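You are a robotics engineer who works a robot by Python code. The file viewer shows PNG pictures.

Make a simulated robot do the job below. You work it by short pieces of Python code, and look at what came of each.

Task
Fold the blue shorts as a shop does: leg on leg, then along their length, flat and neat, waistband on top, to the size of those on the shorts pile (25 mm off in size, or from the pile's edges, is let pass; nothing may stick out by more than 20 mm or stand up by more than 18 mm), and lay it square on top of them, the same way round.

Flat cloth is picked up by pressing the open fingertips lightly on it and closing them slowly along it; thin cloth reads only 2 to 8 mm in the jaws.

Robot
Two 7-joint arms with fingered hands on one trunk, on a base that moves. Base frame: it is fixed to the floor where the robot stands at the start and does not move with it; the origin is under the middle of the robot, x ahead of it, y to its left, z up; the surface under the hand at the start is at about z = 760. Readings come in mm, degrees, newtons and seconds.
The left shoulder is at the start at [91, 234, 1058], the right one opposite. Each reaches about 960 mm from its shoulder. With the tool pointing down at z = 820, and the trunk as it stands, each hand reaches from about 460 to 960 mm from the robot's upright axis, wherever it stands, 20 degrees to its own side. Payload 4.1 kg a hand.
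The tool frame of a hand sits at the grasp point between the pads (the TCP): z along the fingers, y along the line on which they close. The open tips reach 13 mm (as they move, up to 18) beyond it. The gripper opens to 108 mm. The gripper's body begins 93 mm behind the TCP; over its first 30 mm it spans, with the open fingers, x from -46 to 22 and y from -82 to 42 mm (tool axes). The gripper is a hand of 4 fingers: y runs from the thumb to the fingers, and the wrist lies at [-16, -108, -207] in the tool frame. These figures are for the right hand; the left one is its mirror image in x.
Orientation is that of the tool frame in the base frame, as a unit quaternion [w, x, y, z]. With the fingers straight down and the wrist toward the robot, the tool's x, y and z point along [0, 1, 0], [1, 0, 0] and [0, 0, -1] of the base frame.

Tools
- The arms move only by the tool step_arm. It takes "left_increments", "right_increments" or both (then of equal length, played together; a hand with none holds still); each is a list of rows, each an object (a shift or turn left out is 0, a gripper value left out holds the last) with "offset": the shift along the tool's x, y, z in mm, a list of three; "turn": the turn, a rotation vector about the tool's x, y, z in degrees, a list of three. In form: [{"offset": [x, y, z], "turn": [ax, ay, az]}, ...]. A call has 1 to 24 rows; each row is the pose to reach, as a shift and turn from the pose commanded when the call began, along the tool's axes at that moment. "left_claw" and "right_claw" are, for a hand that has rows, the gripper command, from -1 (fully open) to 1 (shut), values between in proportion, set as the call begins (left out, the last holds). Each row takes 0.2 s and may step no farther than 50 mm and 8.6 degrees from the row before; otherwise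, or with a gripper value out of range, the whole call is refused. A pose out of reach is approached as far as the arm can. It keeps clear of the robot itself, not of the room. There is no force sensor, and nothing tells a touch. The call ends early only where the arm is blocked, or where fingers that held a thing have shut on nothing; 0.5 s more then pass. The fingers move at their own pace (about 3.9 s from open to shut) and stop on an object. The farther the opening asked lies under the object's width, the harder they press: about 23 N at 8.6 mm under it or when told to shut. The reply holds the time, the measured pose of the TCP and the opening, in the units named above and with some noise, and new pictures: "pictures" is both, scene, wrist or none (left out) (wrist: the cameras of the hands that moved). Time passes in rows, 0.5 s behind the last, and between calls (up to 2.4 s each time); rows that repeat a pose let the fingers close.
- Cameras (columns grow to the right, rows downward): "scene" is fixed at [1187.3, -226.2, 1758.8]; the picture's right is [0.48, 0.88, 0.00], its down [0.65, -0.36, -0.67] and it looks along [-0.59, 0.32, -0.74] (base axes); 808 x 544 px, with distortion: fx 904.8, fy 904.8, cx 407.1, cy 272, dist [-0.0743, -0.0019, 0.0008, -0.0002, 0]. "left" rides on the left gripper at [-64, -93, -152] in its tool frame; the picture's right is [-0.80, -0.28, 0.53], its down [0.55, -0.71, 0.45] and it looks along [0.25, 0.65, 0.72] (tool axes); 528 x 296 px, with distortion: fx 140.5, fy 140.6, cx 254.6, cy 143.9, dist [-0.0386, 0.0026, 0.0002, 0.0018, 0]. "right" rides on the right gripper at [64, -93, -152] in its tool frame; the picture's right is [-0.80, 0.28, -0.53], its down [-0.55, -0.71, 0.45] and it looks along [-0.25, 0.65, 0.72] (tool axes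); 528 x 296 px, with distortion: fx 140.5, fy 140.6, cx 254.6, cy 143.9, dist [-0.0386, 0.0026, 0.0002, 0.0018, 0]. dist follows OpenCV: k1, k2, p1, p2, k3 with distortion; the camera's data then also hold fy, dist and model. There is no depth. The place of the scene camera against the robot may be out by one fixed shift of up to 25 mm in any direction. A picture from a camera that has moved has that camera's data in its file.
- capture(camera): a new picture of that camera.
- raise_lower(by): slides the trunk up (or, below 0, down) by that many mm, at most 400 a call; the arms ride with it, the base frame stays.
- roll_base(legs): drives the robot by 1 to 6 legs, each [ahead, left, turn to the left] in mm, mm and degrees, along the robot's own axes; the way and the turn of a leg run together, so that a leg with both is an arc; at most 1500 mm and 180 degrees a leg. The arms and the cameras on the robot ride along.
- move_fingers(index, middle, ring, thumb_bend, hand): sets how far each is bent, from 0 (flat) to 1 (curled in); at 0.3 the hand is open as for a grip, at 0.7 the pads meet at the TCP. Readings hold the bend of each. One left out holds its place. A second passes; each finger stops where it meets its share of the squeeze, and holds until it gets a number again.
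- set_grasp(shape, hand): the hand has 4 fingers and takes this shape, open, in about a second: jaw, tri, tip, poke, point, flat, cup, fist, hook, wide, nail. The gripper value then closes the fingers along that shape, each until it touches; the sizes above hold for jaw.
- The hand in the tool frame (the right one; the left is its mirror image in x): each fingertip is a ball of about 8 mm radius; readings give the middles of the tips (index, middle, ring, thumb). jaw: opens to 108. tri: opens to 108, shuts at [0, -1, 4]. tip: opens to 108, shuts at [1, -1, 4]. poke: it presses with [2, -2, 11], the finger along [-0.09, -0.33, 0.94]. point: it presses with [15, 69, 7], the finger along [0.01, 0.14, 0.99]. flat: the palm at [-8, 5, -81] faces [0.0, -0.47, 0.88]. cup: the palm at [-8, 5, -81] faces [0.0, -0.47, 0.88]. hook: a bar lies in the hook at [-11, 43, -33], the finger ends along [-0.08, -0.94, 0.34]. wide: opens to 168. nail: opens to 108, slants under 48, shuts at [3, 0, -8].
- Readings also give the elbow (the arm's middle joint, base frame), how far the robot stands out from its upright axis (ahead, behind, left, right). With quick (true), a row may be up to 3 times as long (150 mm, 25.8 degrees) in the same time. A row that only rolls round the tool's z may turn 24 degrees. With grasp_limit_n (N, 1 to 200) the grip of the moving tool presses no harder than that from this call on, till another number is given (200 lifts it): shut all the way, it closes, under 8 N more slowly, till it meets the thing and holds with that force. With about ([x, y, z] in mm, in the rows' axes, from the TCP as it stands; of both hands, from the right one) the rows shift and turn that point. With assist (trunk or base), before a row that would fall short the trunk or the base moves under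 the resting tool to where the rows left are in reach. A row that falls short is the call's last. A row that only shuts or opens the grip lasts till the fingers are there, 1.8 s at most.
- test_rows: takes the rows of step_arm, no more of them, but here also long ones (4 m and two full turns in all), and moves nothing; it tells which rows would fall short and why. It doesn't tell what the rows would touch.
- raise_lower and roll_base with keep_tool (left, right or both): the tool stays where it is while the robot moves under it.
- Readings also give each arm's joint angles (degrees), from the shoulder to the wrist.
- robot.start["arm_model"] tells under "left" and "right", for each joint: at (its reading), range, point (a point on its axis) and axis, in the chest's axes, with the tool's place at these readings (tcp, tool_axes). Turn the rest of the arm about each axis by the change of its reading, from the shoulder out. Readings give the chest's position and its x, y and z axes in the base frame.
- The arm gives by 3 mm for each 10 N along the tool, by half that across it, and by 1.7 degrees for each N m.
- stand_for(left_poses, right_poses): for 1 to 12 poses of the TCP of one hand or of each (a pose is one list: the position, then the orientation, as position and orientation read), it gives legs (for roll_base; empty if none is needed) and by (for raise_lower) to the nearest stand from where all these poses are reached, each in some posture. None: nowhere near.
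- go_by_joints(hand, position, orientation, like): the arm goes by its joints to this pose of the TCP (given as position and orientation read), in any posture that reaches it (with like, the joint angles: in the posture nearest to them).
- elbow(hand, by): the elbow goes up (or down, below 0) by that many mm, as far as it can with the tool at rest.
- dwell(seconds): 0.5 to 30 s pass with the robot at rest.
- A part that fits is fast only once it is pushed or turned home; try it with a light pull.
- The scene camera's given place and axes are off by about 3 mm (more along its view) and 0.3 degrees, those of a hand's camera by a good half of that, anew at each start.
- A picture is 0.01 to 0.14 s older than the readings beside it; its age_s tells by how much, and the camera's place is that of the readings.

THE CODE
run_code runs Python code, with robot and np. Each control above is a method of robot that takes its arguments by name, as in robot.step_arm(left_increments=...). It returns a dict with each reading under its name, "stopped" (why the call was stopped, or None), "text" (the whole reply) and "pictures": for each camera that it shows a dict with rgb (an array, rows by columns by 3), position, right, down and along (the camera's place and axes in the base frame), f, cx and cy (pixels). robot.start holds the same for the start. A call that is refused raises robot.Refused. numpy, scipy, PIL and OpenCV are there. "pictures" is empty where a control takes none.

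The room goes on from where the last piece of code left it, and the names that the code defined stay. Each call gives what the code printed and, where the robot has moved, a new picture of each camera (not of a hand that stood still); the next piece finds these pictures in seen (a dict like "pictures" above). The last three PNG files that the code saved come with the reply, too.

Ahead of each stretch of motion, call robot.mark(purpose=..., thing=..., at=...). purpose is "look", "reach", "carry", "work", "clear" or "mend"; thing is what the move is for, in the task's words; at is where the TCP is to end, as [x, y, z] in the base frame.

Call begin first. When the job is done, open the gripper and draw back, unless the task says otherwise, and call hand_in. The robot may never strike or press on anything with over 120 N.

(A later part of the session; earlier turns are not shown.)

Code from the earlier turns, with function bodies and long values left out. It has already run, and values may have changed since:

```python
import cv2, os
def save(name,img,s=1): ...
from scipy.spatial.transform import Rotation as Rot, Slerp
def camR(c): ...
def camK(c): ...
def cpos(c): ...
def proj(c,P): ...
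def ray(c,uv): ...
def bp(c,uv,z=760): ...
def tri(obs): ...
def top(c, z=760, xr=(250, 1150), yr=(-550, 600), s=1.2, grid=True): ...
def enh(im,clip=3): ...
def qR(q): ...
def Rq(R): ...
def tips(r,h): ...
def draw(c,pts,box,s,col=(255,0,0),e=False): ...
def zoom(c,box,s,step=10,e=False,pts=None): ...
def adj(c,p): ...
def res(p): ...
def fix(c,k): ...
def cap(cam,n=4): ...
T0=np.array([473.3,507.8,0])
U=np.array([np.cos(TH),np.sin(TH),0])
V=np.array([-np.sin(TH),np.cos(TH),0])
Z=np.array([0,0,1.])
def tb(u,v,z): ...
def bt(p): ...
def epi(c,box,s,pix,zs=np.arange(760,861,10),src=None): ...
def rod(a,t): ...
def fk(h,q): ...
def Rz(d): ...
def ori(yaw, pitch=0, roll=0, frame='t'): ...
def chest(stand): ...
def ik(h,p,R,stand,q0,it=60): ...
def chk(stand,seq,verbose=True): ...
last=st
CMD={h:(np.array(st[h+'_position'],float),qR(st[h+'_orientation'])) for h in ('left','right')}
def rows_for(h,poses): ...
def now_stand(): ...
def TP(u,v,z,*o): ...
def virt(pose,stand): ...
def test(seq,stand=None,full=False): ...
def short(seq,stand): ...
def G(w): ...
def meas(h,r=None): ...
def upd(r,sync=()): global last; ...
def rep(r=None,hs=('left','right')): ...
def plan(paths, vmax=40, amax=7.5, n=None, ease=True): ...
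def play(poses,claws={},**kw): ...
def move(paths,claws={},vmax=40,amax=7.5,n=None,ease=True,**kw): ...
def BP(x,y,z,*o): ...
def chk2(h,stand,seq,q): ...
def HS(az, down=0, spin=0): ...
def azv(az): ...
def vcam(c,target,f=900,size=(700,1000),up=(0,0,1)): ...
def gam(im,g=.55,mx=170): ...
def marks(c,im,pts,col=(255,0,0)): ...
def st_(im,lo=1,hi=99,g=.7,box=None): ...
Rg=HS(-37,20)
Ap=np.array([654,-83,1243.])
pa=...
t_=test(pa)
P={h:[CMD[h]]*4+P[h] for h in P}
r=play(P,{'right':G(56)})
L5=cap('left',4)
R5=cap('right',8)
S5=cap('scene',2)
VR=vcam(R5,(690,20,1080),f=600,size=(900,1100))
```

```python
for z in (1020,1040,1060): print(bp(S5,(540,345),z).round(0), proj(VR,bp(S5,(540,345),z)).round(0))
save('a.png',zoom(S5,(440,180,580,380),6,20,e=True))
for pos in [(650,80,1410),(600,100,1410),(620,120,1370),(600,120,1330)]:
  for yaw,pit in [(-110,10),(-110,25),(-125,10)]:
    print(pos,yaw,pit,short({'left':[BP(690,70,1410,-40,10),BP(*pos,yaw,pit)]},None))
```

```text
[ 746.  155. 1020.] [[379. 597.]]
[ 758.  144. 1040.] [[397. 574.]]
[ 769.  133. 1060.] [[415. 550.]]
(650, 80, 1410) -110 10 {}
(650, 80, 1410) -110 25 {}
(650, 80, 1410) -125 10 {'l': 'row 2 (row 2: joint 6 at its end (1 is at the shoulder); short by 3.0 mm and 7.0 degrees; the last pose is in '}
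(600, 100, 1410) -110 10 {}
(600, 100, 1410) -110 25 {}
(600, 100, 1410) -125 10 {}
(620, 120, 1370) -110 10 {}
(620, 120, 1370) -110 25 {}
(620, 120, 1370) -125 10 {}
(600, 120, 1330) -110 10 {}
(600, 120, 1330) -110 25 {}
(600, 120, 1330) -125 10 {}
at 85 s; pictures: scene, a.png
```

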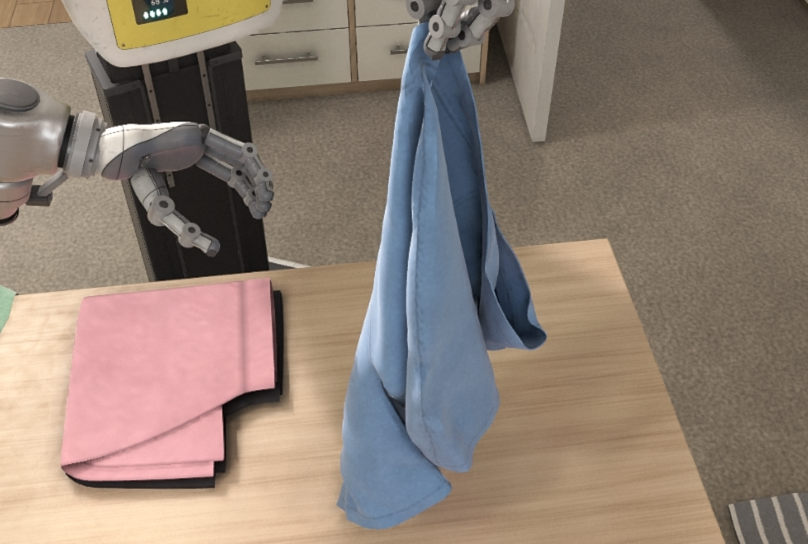

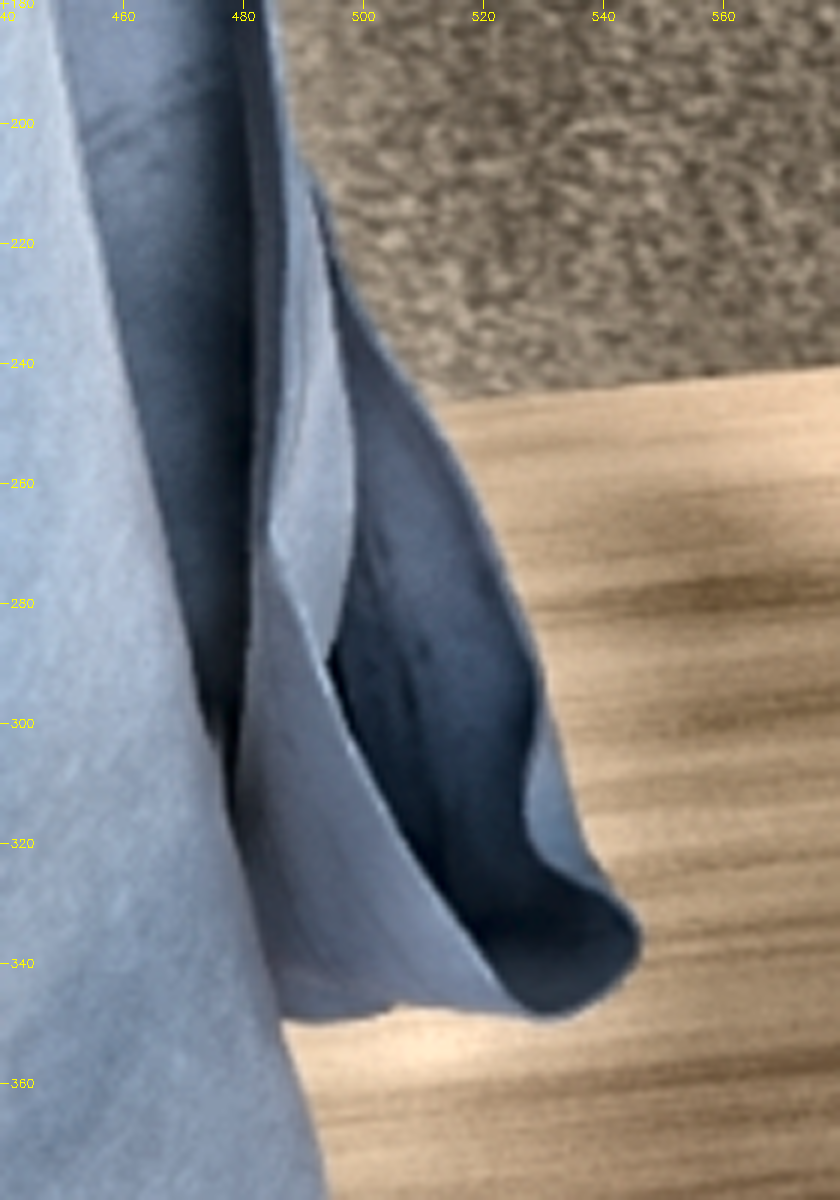

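```python
def slerp(A,B,t): return Slerp([0,1],Rot.from_matrix([A,B]))(t).as_matrix()
Rr1=ori(-10,0,68,frame='b'); Lr=ori(-88,11,0,frame='b')
print(np.degrees(Rot.from_matrix(CMD['right'][1].T@Rr1).magnitude()))
pa={'right':[(np.array([590,-160,1115.]),slerp(CMD['right'][1],Rr1,.5)),(np.array([665,-120,1105.]),Rr1)],
    'left':[(np.array([670,85,1420.]),slerp(CMD['left'][1],Lr,.5)),(np.array([620,110,1420.]),Lr)]}
P=plan(pa,vmax=30,amax=7.8); print(len(P['left']))
t_=test({h:P[h][::-2][::-1] for h in P}); print(t_)
if 'every row' in t_:
    robot.mark(purpose='mend',thing='blue shorts: take the other side seam of the waistband',at=[665,-120,1105])
    r=play(P); rep()
    L5=cap('left',1); R5=cap('right',1); S5=cap('scene',1)
    L5=cap('left',4); R5=cap('right',8); S5=cap('scene',3)
    VR=vcam(R5,(690,30,1080),f=800,size=(900,1100)); save('a.png',st_(VR['rgb'],hi=97))
    save('b.png',zoom(L5,(230,100,400,296),5,20,e=True)); save('c.png',zoom(S5,(300,0,620,500),2,20,e=True))
```

```text
156.64329987601715
23
every row is in reach
left fingertips at the last pose, as now bent (base frame): [[608.0, 105.0, 1416.0], [626.0, 104.0, 1417.0], [646.0, 110.0, 1421.0], [618.0, 116.0, 1415.0]]
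right fingertips at the last pose, as now bent (base frame): [[701.0, -119.0, 1112.0], [699.0, -126.0, 1095.0], [698.0, -136.0, 1081.0], [629.0, -113.0, 1102.0]]
t 90.8 stopped None base [-256.4 -644.1   21.   200. ] chest z 1244.8
left [ 620.   109.1 1419.7] tab [ 281.5 -318.2 1419.7] err [ 0.  -0.9 -0.3] 0.4 deg w 0.0 q [ 95.  46. -28.  80. 115. -95. -17.]
right [ 663.9 -119.9 1105.8] tab [ 405.6 -515.6 1105.8] err [-1.1  0.1  0.8] 0.2 deg w 56.0 q [ 32.  58. -36. 121.  39. -30. 106.]
at 91 s; pictures: scene, right, left, a.png, b.png, c.png
```

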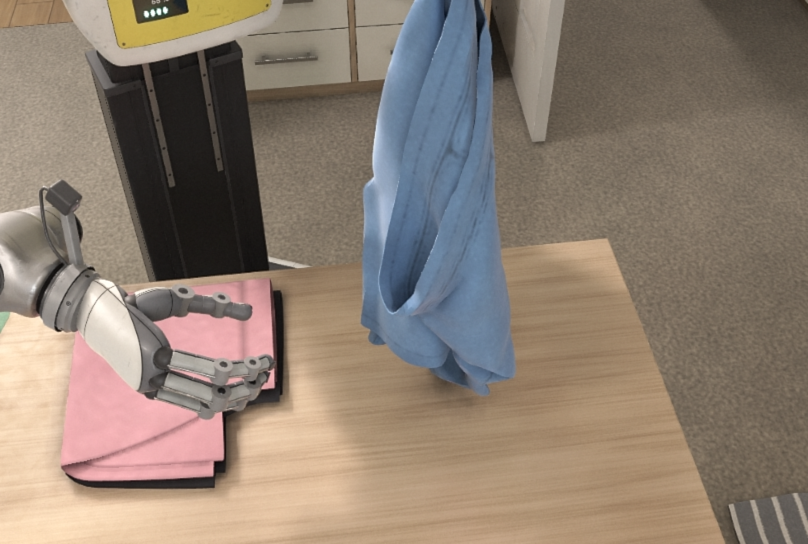

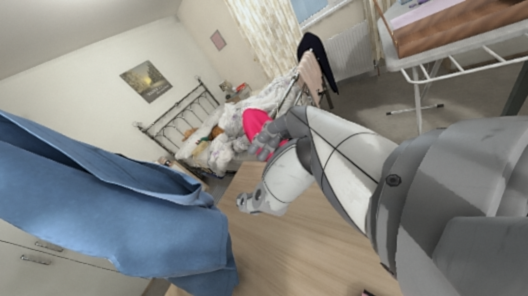

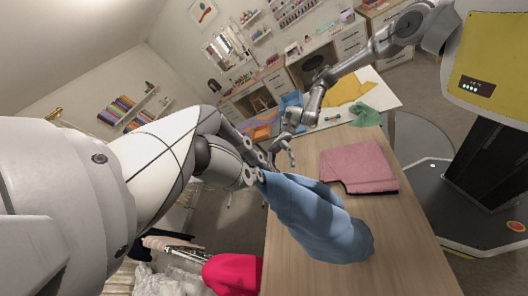

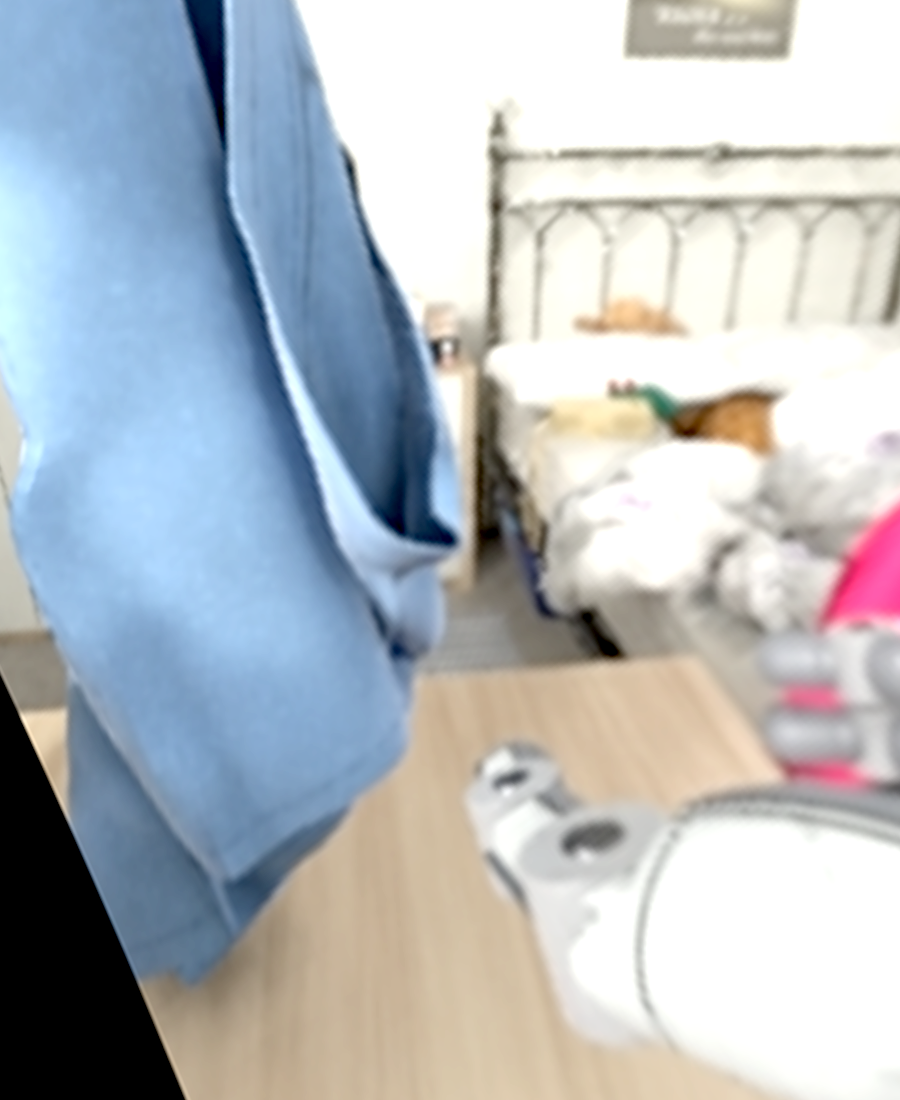

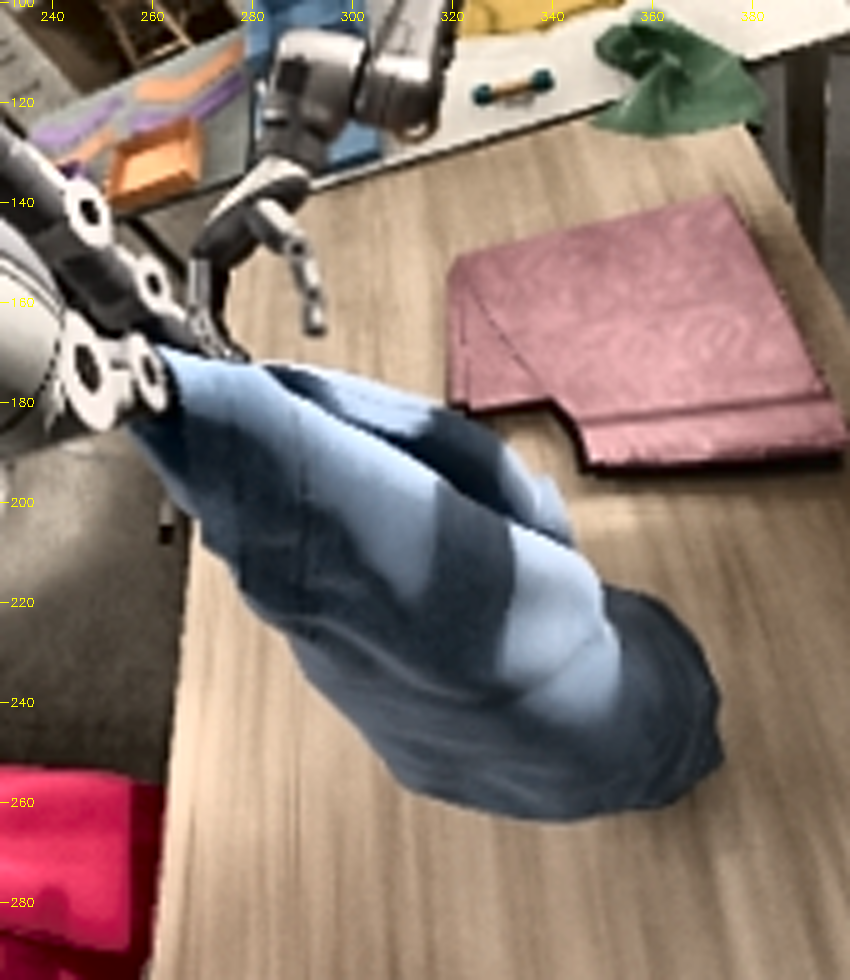

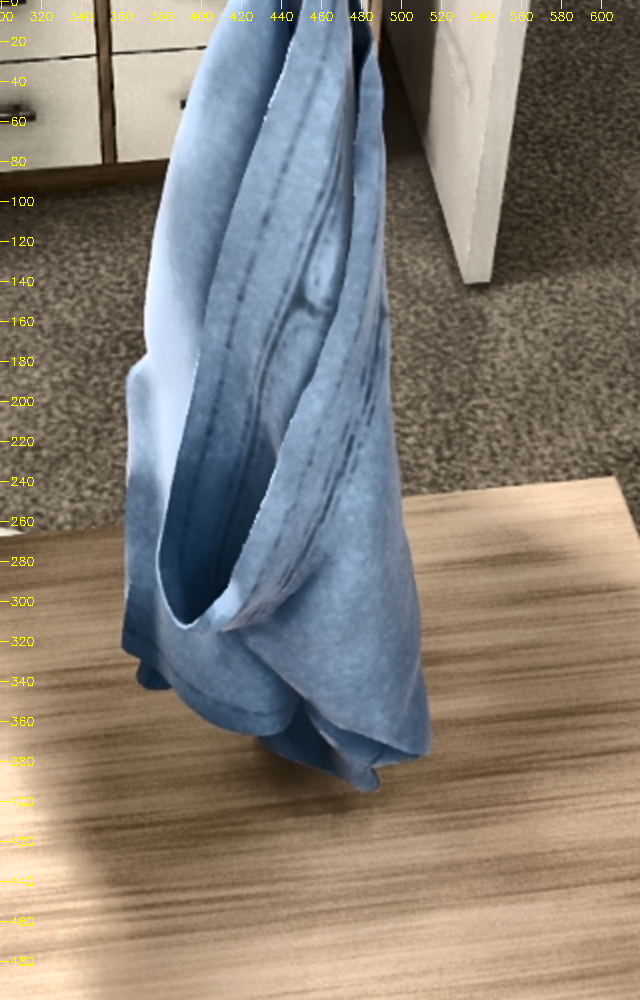

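```python
def cross(cA,pxs,cB,box,s,zs,e=True):
    im=zoom(cB,box,s,20,e=e); cols=[(255,0,0),(0,255,0),(255,255,0),(255,0,255),(0,255,255),(255,128,0),(255,255,255)]
    for px,col in zip(pxs,cols):
        for z,(u,v) in zip(zs,proj(cB,[bp(cA,px,z) for z in zs])):
            q=(int((u-box[0]+.5)*s),int((v-box[1]+.5)*s)); cv2.circle(im,q,2,col,-1)
            if z%20==0: cv2.putText(im,str(z),(q[0]+3,q[1]),0,.4,col,1)
    return im
save('a.png',cross(VR,[(457,545),(410,535),(340,480),(437,380),(395,578),(290,380)],S5,(350,190,490,370),7,np.arange(1000,1161,10)))
VRz=vcam(R5,bp(VR,(410,520),1070),f=2000,size=(800,900)); save('b.png',st_(VRz['rgb'],hi=97))
```

```text
at 91 s; pictures: a.png, b.png
```

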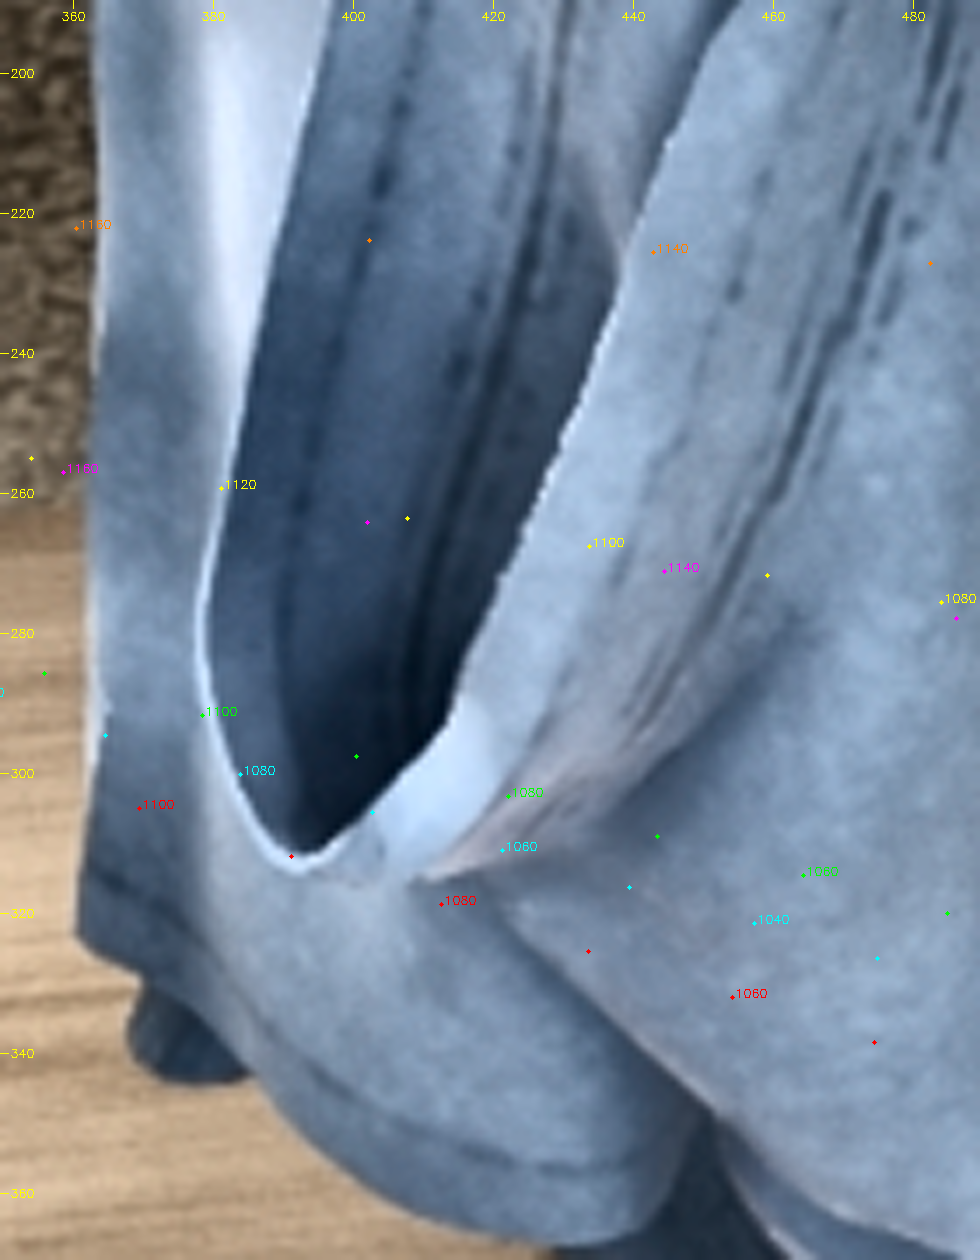

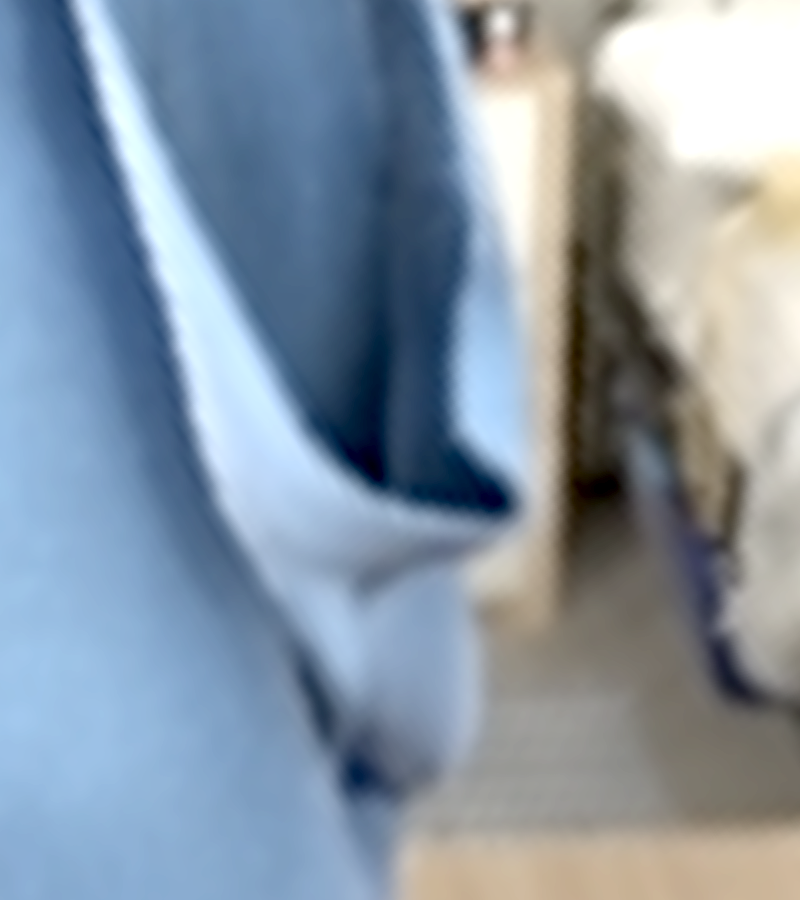

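```python
for a,b in [((457,545),(391,312)),((410,535),(378.5,291.5)),((340,480),(381.5,259)),((290,380),(389,223)),((437,380),(425,266.5)),((395,578),(415,311))]:
    print(tri([(VR,a),(S5,b)]))
print(tri([(VRz,(455,425)),(S5,(413.5,293))]))
print(cpos(VR))
```

```text
(array([ 684.51,   14.61, 1090.  ]), [np.float64(0.1), np.float64(0.1)])
(array([ 663.68,   12.2 , 1100.04]), [np.float64(0.1), np.float64(0.1)])
(array([ 643.91,   26.33, 1120.  ]), [np.float64(0.2), np.float64(0.2)])
(array([ 633.7 ,   40.49, 1153.32]), [np.float64(0.1), np.float64(0.1)])
(array([ 692.81,   46.19, 1145.08]), [np.float64(0.6), np.float64(0.6)])
(array([ 674.13,   47.37, 1062.6 ]), [np.float64(0.9), np.float64(0.9)])
(array([ 683.66,   38.68, 1098.28]), [np.float64(3.5), np.float64(3.5)])
[ 550.62 -220.54 1221.54]
at 91 s; pictures: none, as the robot has not moved
```

```python
def frame(z,y):
    z=np.array(z,float); z/=np.linalg.norm(z); y=np.array(y,float); y-=z*(y@z); y/=np.linalg.norm(y); return np.array([np.cross(y,z),y,z]).T
Rb=frame((-0.36,0.85,-0.36),(0.87,0.44,0.17)); g=np.array([671,42,1089.])
pa={'right':[(g-75*Rb[:,2],Rb),(g,Rb)]}
t_=test(pa); print(t_)
if 'every row' in t_:
    robot.mark(purpose='mend',thing='blue shorts: waistband at the other side seam',at=list(map(float,g)))
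    r=move(pa,{'right':G(66)},vmax=22); rep()
    R5=cap('right',4); S5=cap('scene',2); tp=tips(last,'right')
    VR=vcam(R5,g,f=900,size=(900,900)); save('a.png',marks(VR,st_(VR['rgb'],hi=97),tp))
    save('c.png',zoom(S5,(320,190,490,390),5,20,e=True,pts=tp))
```

```text
every row is in reach
right fingertips at the last pose, as now bent (base frame): [[697.0, 64.0, 1102.0], [703.0, 59.0, 1086.0], [710.0, 52.0, 1072.0], [638.0, 27.0, 1080.0]]
t 94.1 stopped None base [-256.5 -644.2   21.   200. ] chest z 1244.0
left [ 619.9  109.2 1419.6] tab [ 281.4 -318.1 1419.6] err [-0.1 -0.8 -0.4] 0.3 deg w 0.0 q [ 95.  46. -28.  80. 115. -95. -17.]
right [ 669.5   42.1 1089.4] tab [ 352.  -362.6 1089.4] err [-1.5  0.1  0.4] 0.3 deg w 63.0 q [ 54.  43. -45.  96. 115. -32.  23.]
at 95 s; pictures: scene, right, a.png, c.png
```

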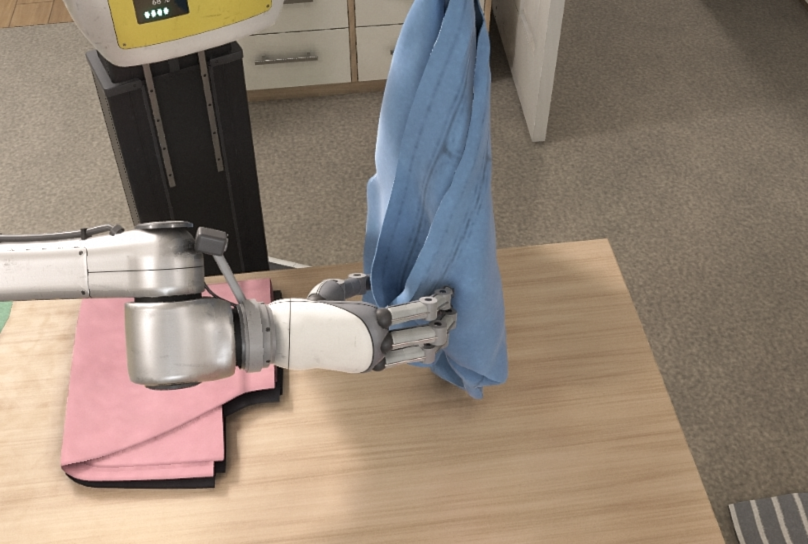

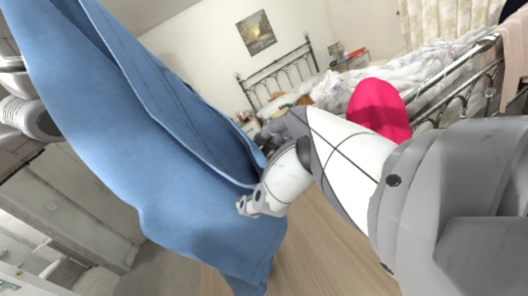

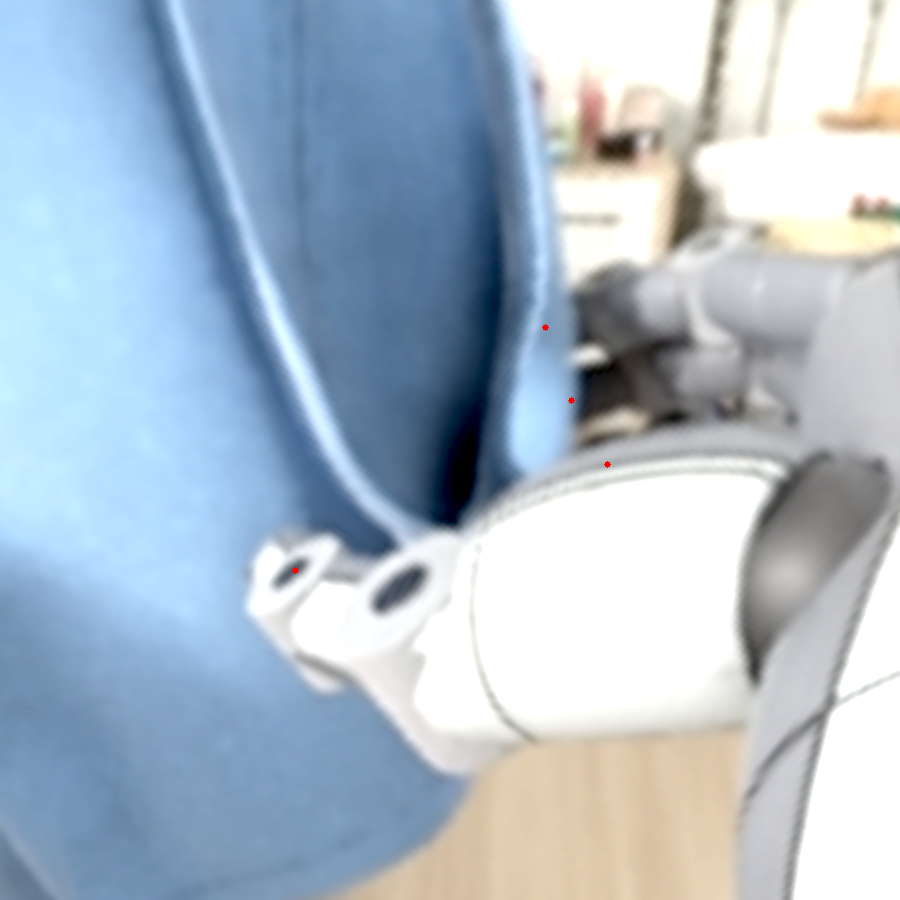

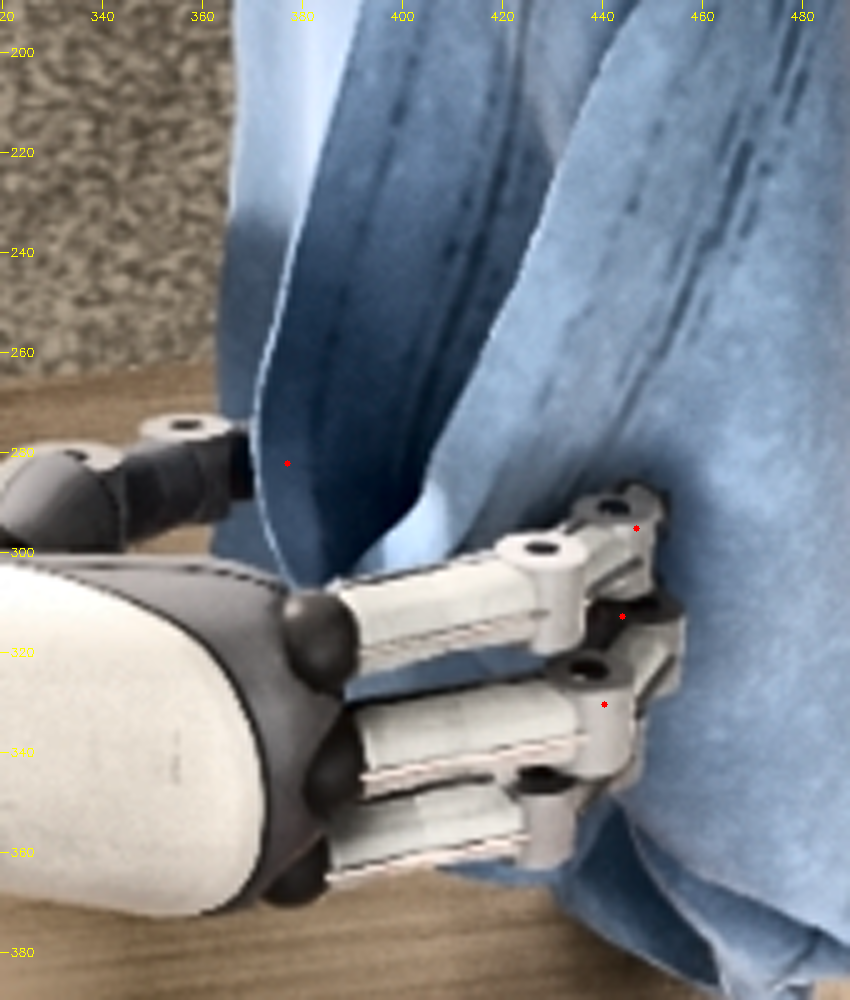

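```python
g2=g-3*Rb[:,2]
r=play({'right':[(g2,Rb)]*3},{'right':1}); rep(hs=['right']); print(r['right_fingertips'])
R5=cap('right',3); S5=cap('scene',2); tp=tips(last,'right'); rep(upd(robot.dwell(seconds=.5)),hs=['right']); print(last['right_fingertips'])
R5=cap('right',3); S5=cap('scene',2); tp=tips(last,'right')
VR=vcam(R5,g,f=900,size=(900,900)); save('a.png',marks(VR,st_(VR['rgb'],hi=97),tp))
save('c.png',zoom(S5,(320,190,490,390),5,20,e=True,pts=tp))
save('b.png',top(L5,230,(-500,700),(-1100,700),.6))
```

```text
t 96.1 stopped None base [-256.4 -644.1   21.   200. ] chest z 1244.1
right [ 670.3   39.5 1090.8] tab [ 353.7 -364.8 1090.8] err [-1.8  0.1  0.7] 0.3 deg w 42.8 q [ 54.  43. -44.  96. 115. -33.  22.]
[[8.1, 26.3, 4.1], [-10.6, 25.6, 3.8], [-26.8, 26.0, 1.4], [-1.5, -29.3, 1.8]]
t 99.5 stopped None base [-256.4 -644.1   21.   200. ] chest z 1244.1
right [ 670.3   39.6 1090.9] tab [ 353.6 -364.7 1090.9] err [-1.8  0.2  0.8] 0.3 deg w 0.0 q [ 54.  43. -44.  96. 115. -33.  23.]
[[9.6, 2.2, 3.8], [-7.3, 3.9, 5.6], [-26.6, -0.3, -0.7], [0.8, -11.4, 3.8]]
at 100 s; pictures: scene, right, a.png, c.png, b.png
```

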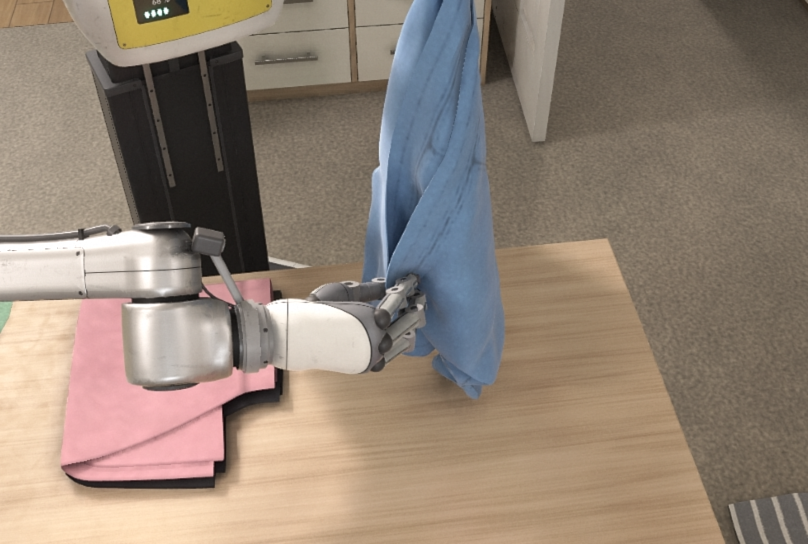

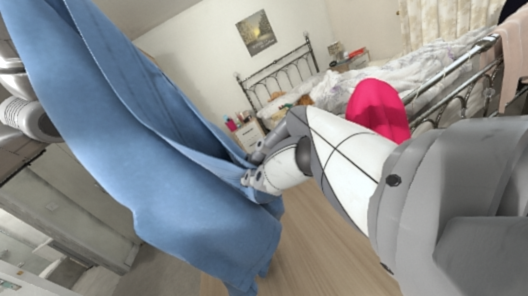

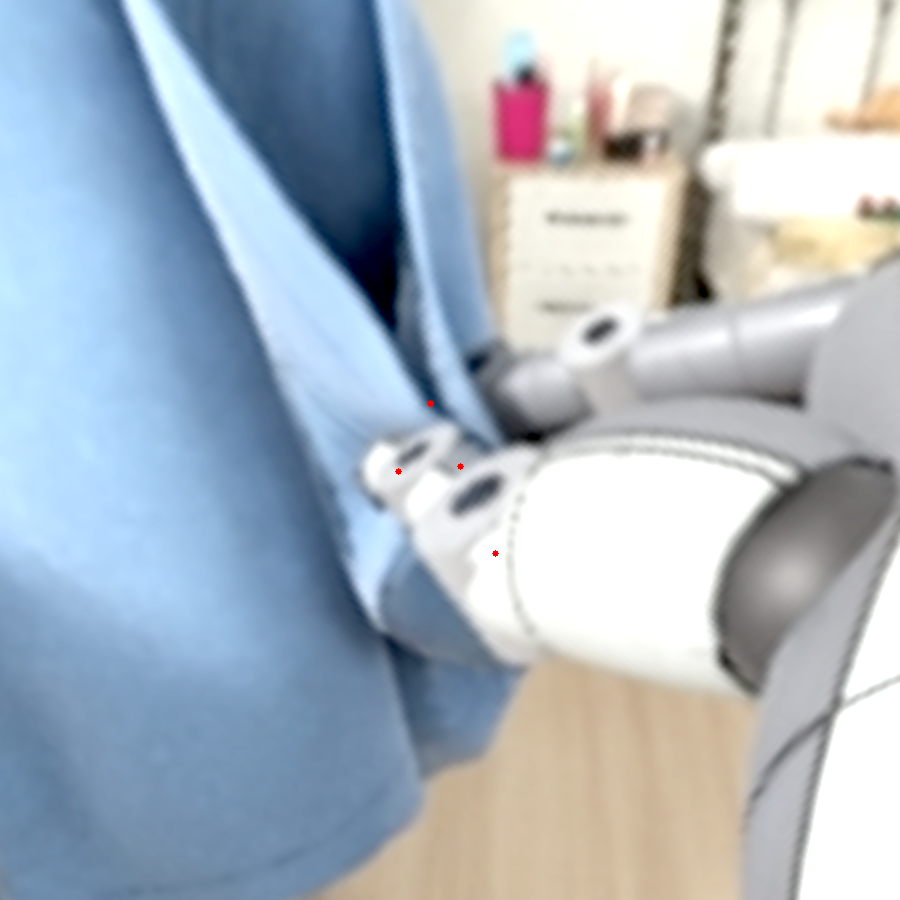

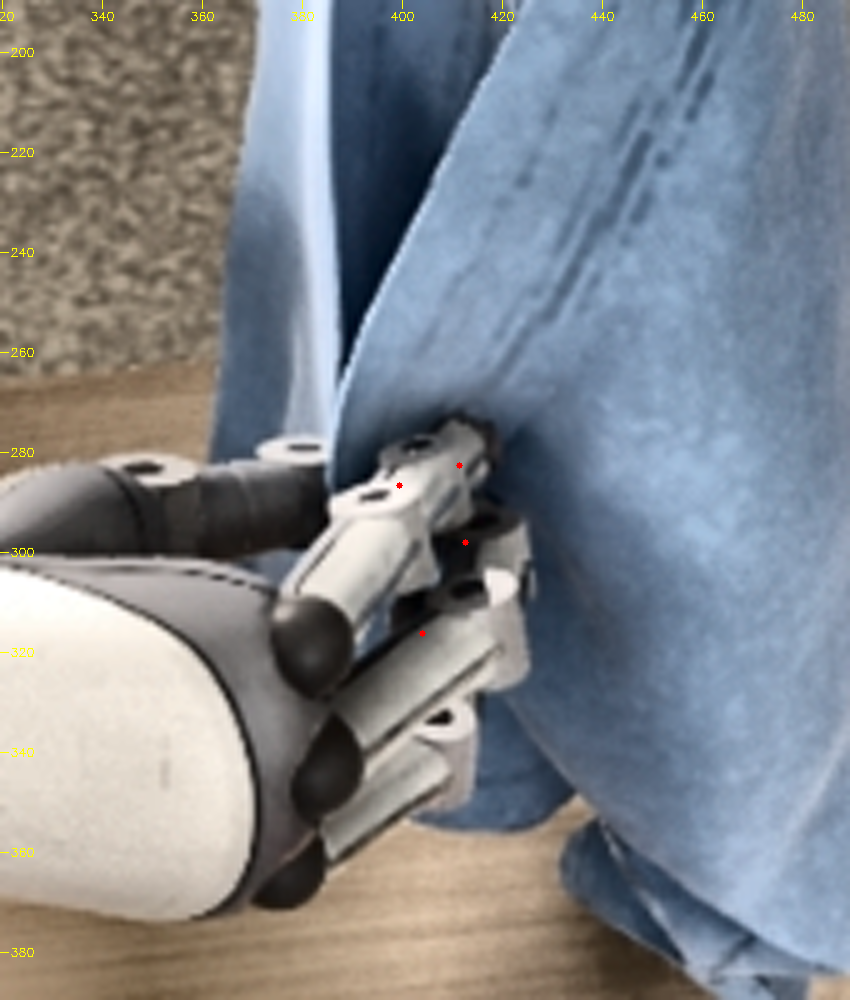

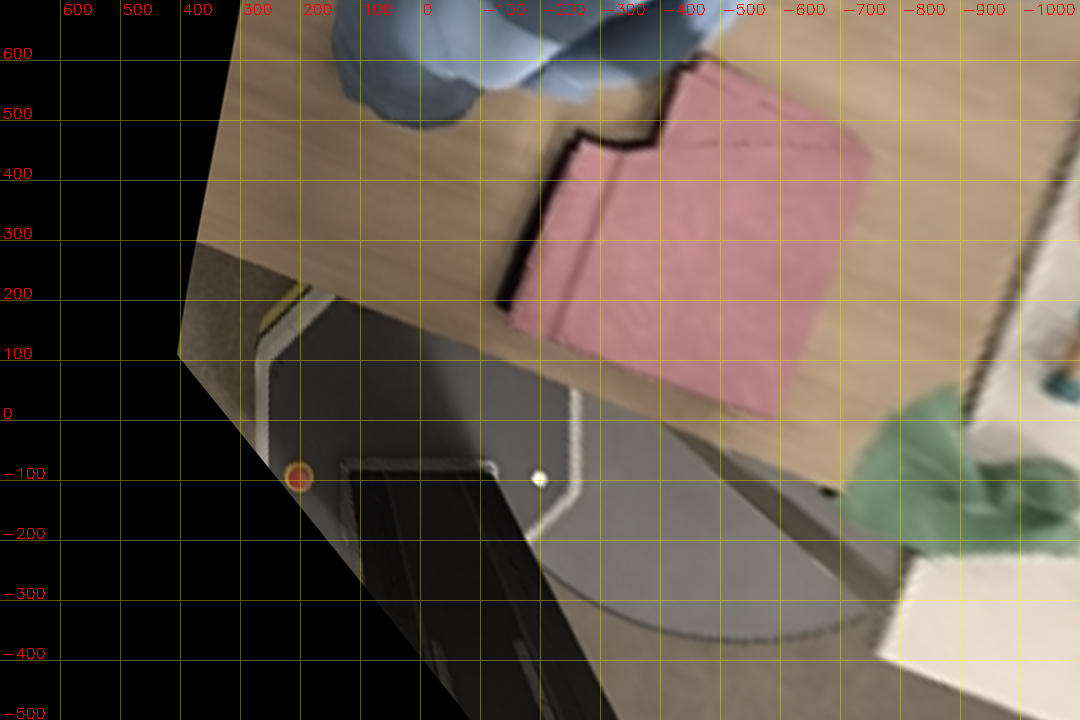

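```python
def pair_path(mid1,dir1,L1,RL1,RR1,k=6,Lmid=None):
    pl,RL0=CMD['left']; pr,RR0=CMD['right']; m0=(pl+pr)/2; d0=pr-pl; L0=np.linalg.norm(d0); d0=d0/L0; d1=np.array(dir1,float)/np.linalg.norm(dir1)
    ax=np.cross(d0,d1); ang=np.arctan2(np.linalg.norm(ax),d0@d1); ax/=np.linalg.norm(ax)+1e-9
    out={'left':[],'right':[]}
    for t in np.linspace(0,1,k+1)[1:]:
        d=Rot.from_rotvec(ax*ang*t).apply(d0); L_=L0+(L1-L0)*t-(0 if Lmid is None else Lmid*np.sin(np.pi*t)); m=m0+(mid1-m0)*t
        out['left'].append((m-d*L_/2,slerp(RL0,RL1,t))); out['right'].append((m+d*L_/2,slerp(RR0,RR1,t)))
    return out
print(np.linalg.norm(CMD['left'][0]-CMD['right'][0]))
pa=pair_path(tb(340,-470,1290),U,330,ori(-92,10),ori(85,5),Lmid=15)
t_=test(pa); print(t_)
```

```text
341.3716543552478
every row is in reach
left fingertips at the last pose, as now bent (base frame): [[455.0, 6.0, 1286.0], [470.0, -3.0, 1286.0], [490.0, -5.0, 1290.0], [467.0, 12.0, 1285.0]]
right fingertips at the last pose, as now bent (base frame): [[764.0, -107.0, 1287.0], [780.0, -112.0, 1286.0], [796.0, -125.0, 1291.0], [766.0, -122.0, 1286.0]]
at 100 s; pictures: scene
```

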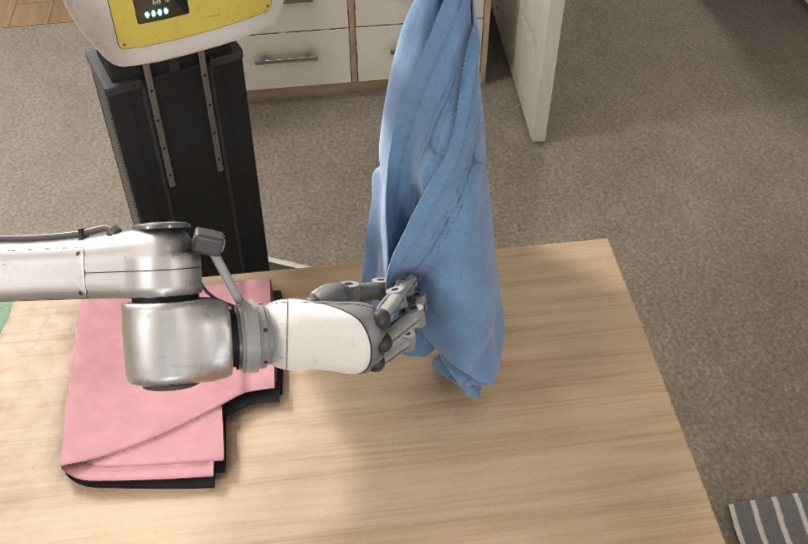

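```python
robot.mark(purpose='work',thing='blue shorts: spread them by the waistband',at=list(map(float,tb(505,-470,1290))))
r=move(pa,vmax=22,amax=6); rep()
L5=cap('left',1); R5=cap('right',1); S5=cap('scene',1)
L5=cap('left',4); R5=cap('right',4); S5=cap('scene',2)
c=tb(340,-470,1080)
VR=vcam(R5,c,f=450,size=(800,900)); VL=vcam(L5,c,f=450,size=(800,900)); save('a.png',np.hstack([st_(VR['rgb'],hi=99),st_(VL['rgb'],hi=99)]))
save('c.png',zoom(S5,(100,0,520,544),2,20,e=True))
```

```text
t 104.0 stopped None base [-256.4 -644.1   21.   200. ] chest z 1244.2
left [ 465.6    5.1 1289.8] tab [ 175.4 -471.2 1289.8] err [-0.  -1.2 -0.2] 0.2 deg w 0.0 q [ 82.  40. -29. 111. 122. -85. -15.]
right [ 771.4 -113.5 1291.2] tab [ 503.4 -470.6 1291.2] err [-1.7  0.   1.2] 0.2 deg w 0.0 q [ 91.  47. -48.  67. 104. -79. -20.]
at 109 s; pictures: scene, right, left, a.png, c.png
```

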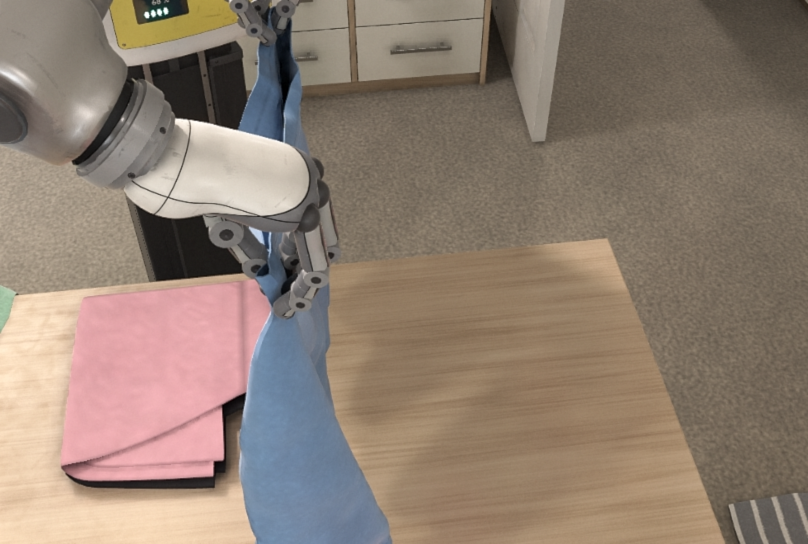

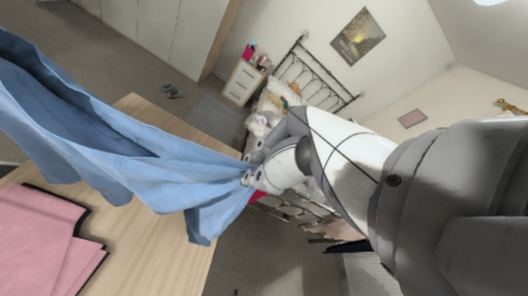

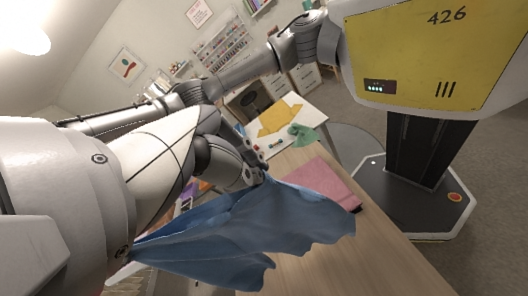

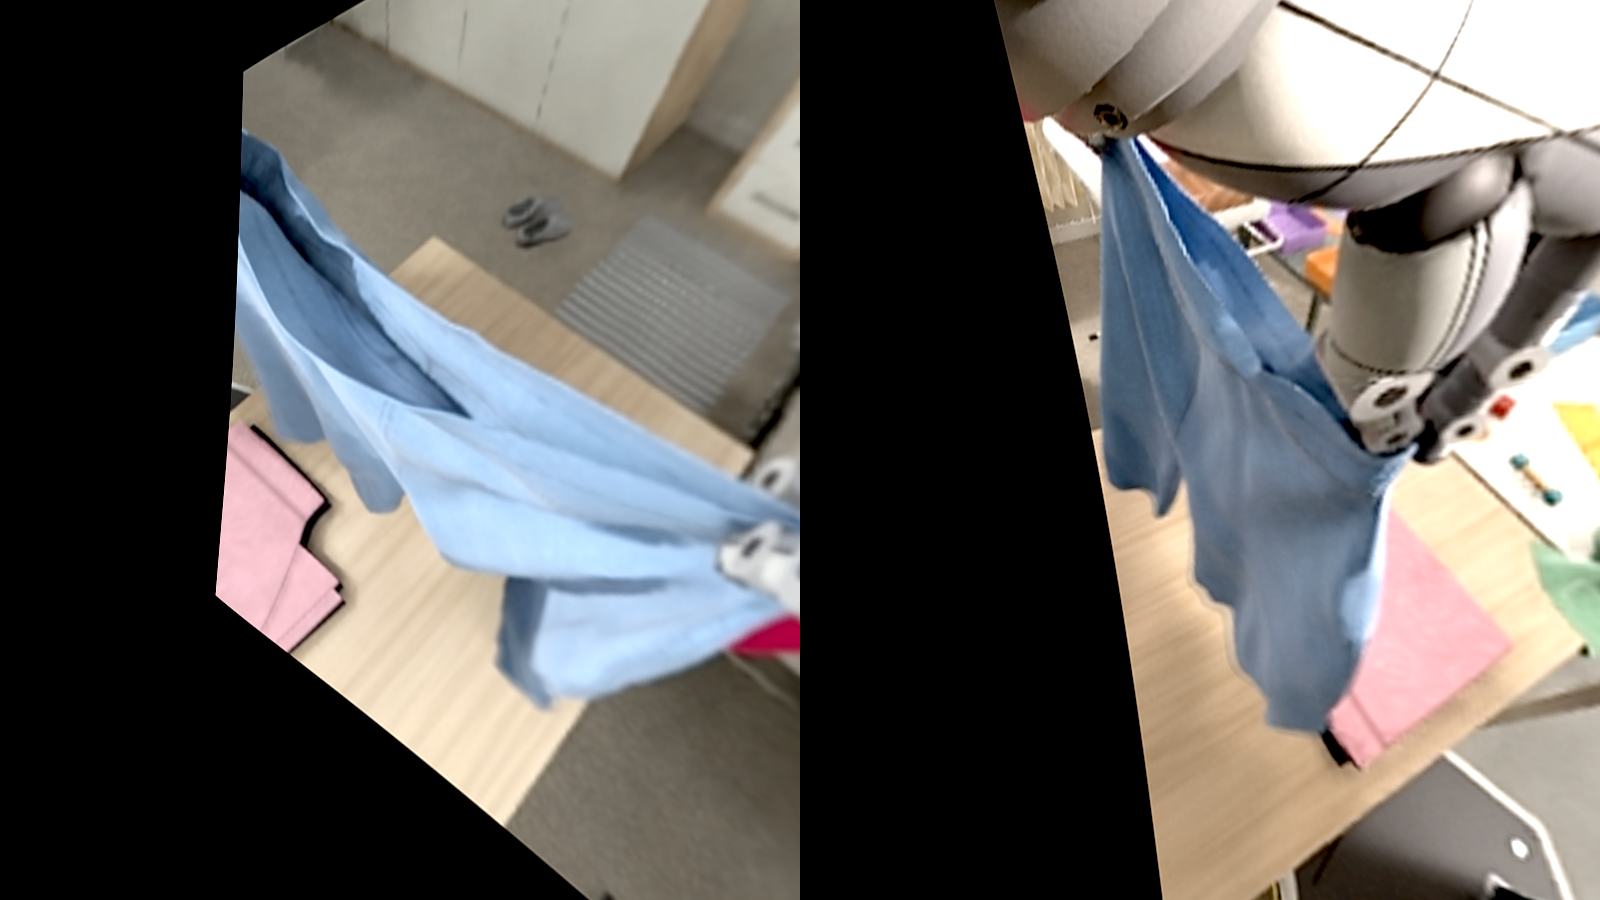

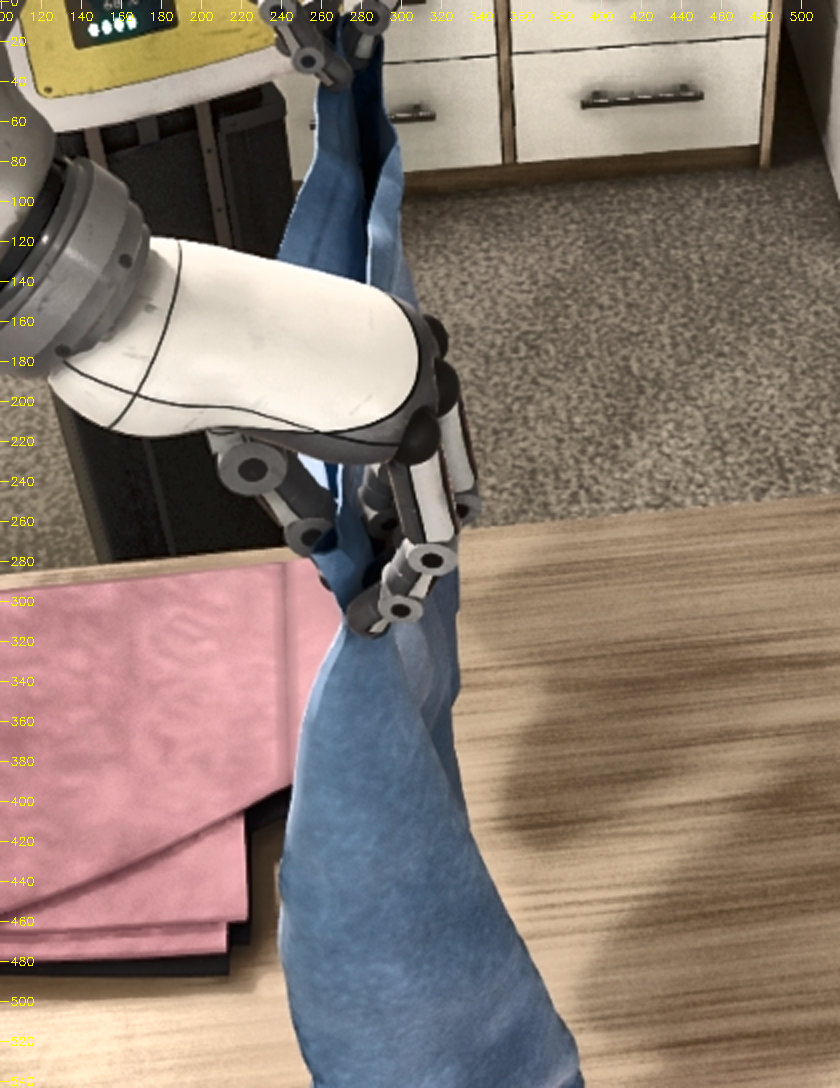

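```python
def plane(c,o,ex,ey,xr,yr,s=1.2,step=50):
    xs=np.arange(xr[0],xr[1],np.sign(xr[1]-xr[0])/s); ys=np.arange(yr[0],yr[1],np.sign(yr[1]-yr[0])/s)
    X,Y=np.meshgrid(xs,ys); P=o+X[...,None]*ex+Y[...,None]*ey
    uv=proj(c,P.reshape(-1,3)).astype(np.float32)
    im=cv2.remap(c['rgb'],uv[:,0].reshape(X.shape),uv[:,1].reshape(X.shape),cv2.INTER_CUBIC)
    if step:
        ov=im.copy(); T=[]
        for x in range(int(np.ceil(min(xr)/step))*step,max(xr),step):
            q=int(round(abs(x-xr[0])*s)); cv2.line(ov,(q,0),(q,im.shape[0]),(255,255,0),1); T.append((str(x),(q+2,12)))
        for y in range(int(np.ceil(min(yr)/step))*step,max(yr),step):
            q=int(round(abs(y-yr[0])*s)); cv2.line(ov,(0,q),(im.shape[1],q),(255,255,0),1); T.append((str(y),(2,q-2)))
        im=cv2.addWeighted(ov,.25,im,.75,0)
        for t,p in T: cv2.putText(im,t,p,0,.4,(255,0,0),1)
    return im
def ttop(c,z=764,ur=(720,-40),vr=(40,-600),s=1.4,step=50): return plane(c,T0+Z*z,V,U,vr,ur,s,step)
save('a.png',np.hstack([plane(c,tb(0,-470,0),U,Z,(-20,720),(1340,740),1.1) for c in (R5,L5)]))
```

```text
at 109 s; pictures: a.png
```

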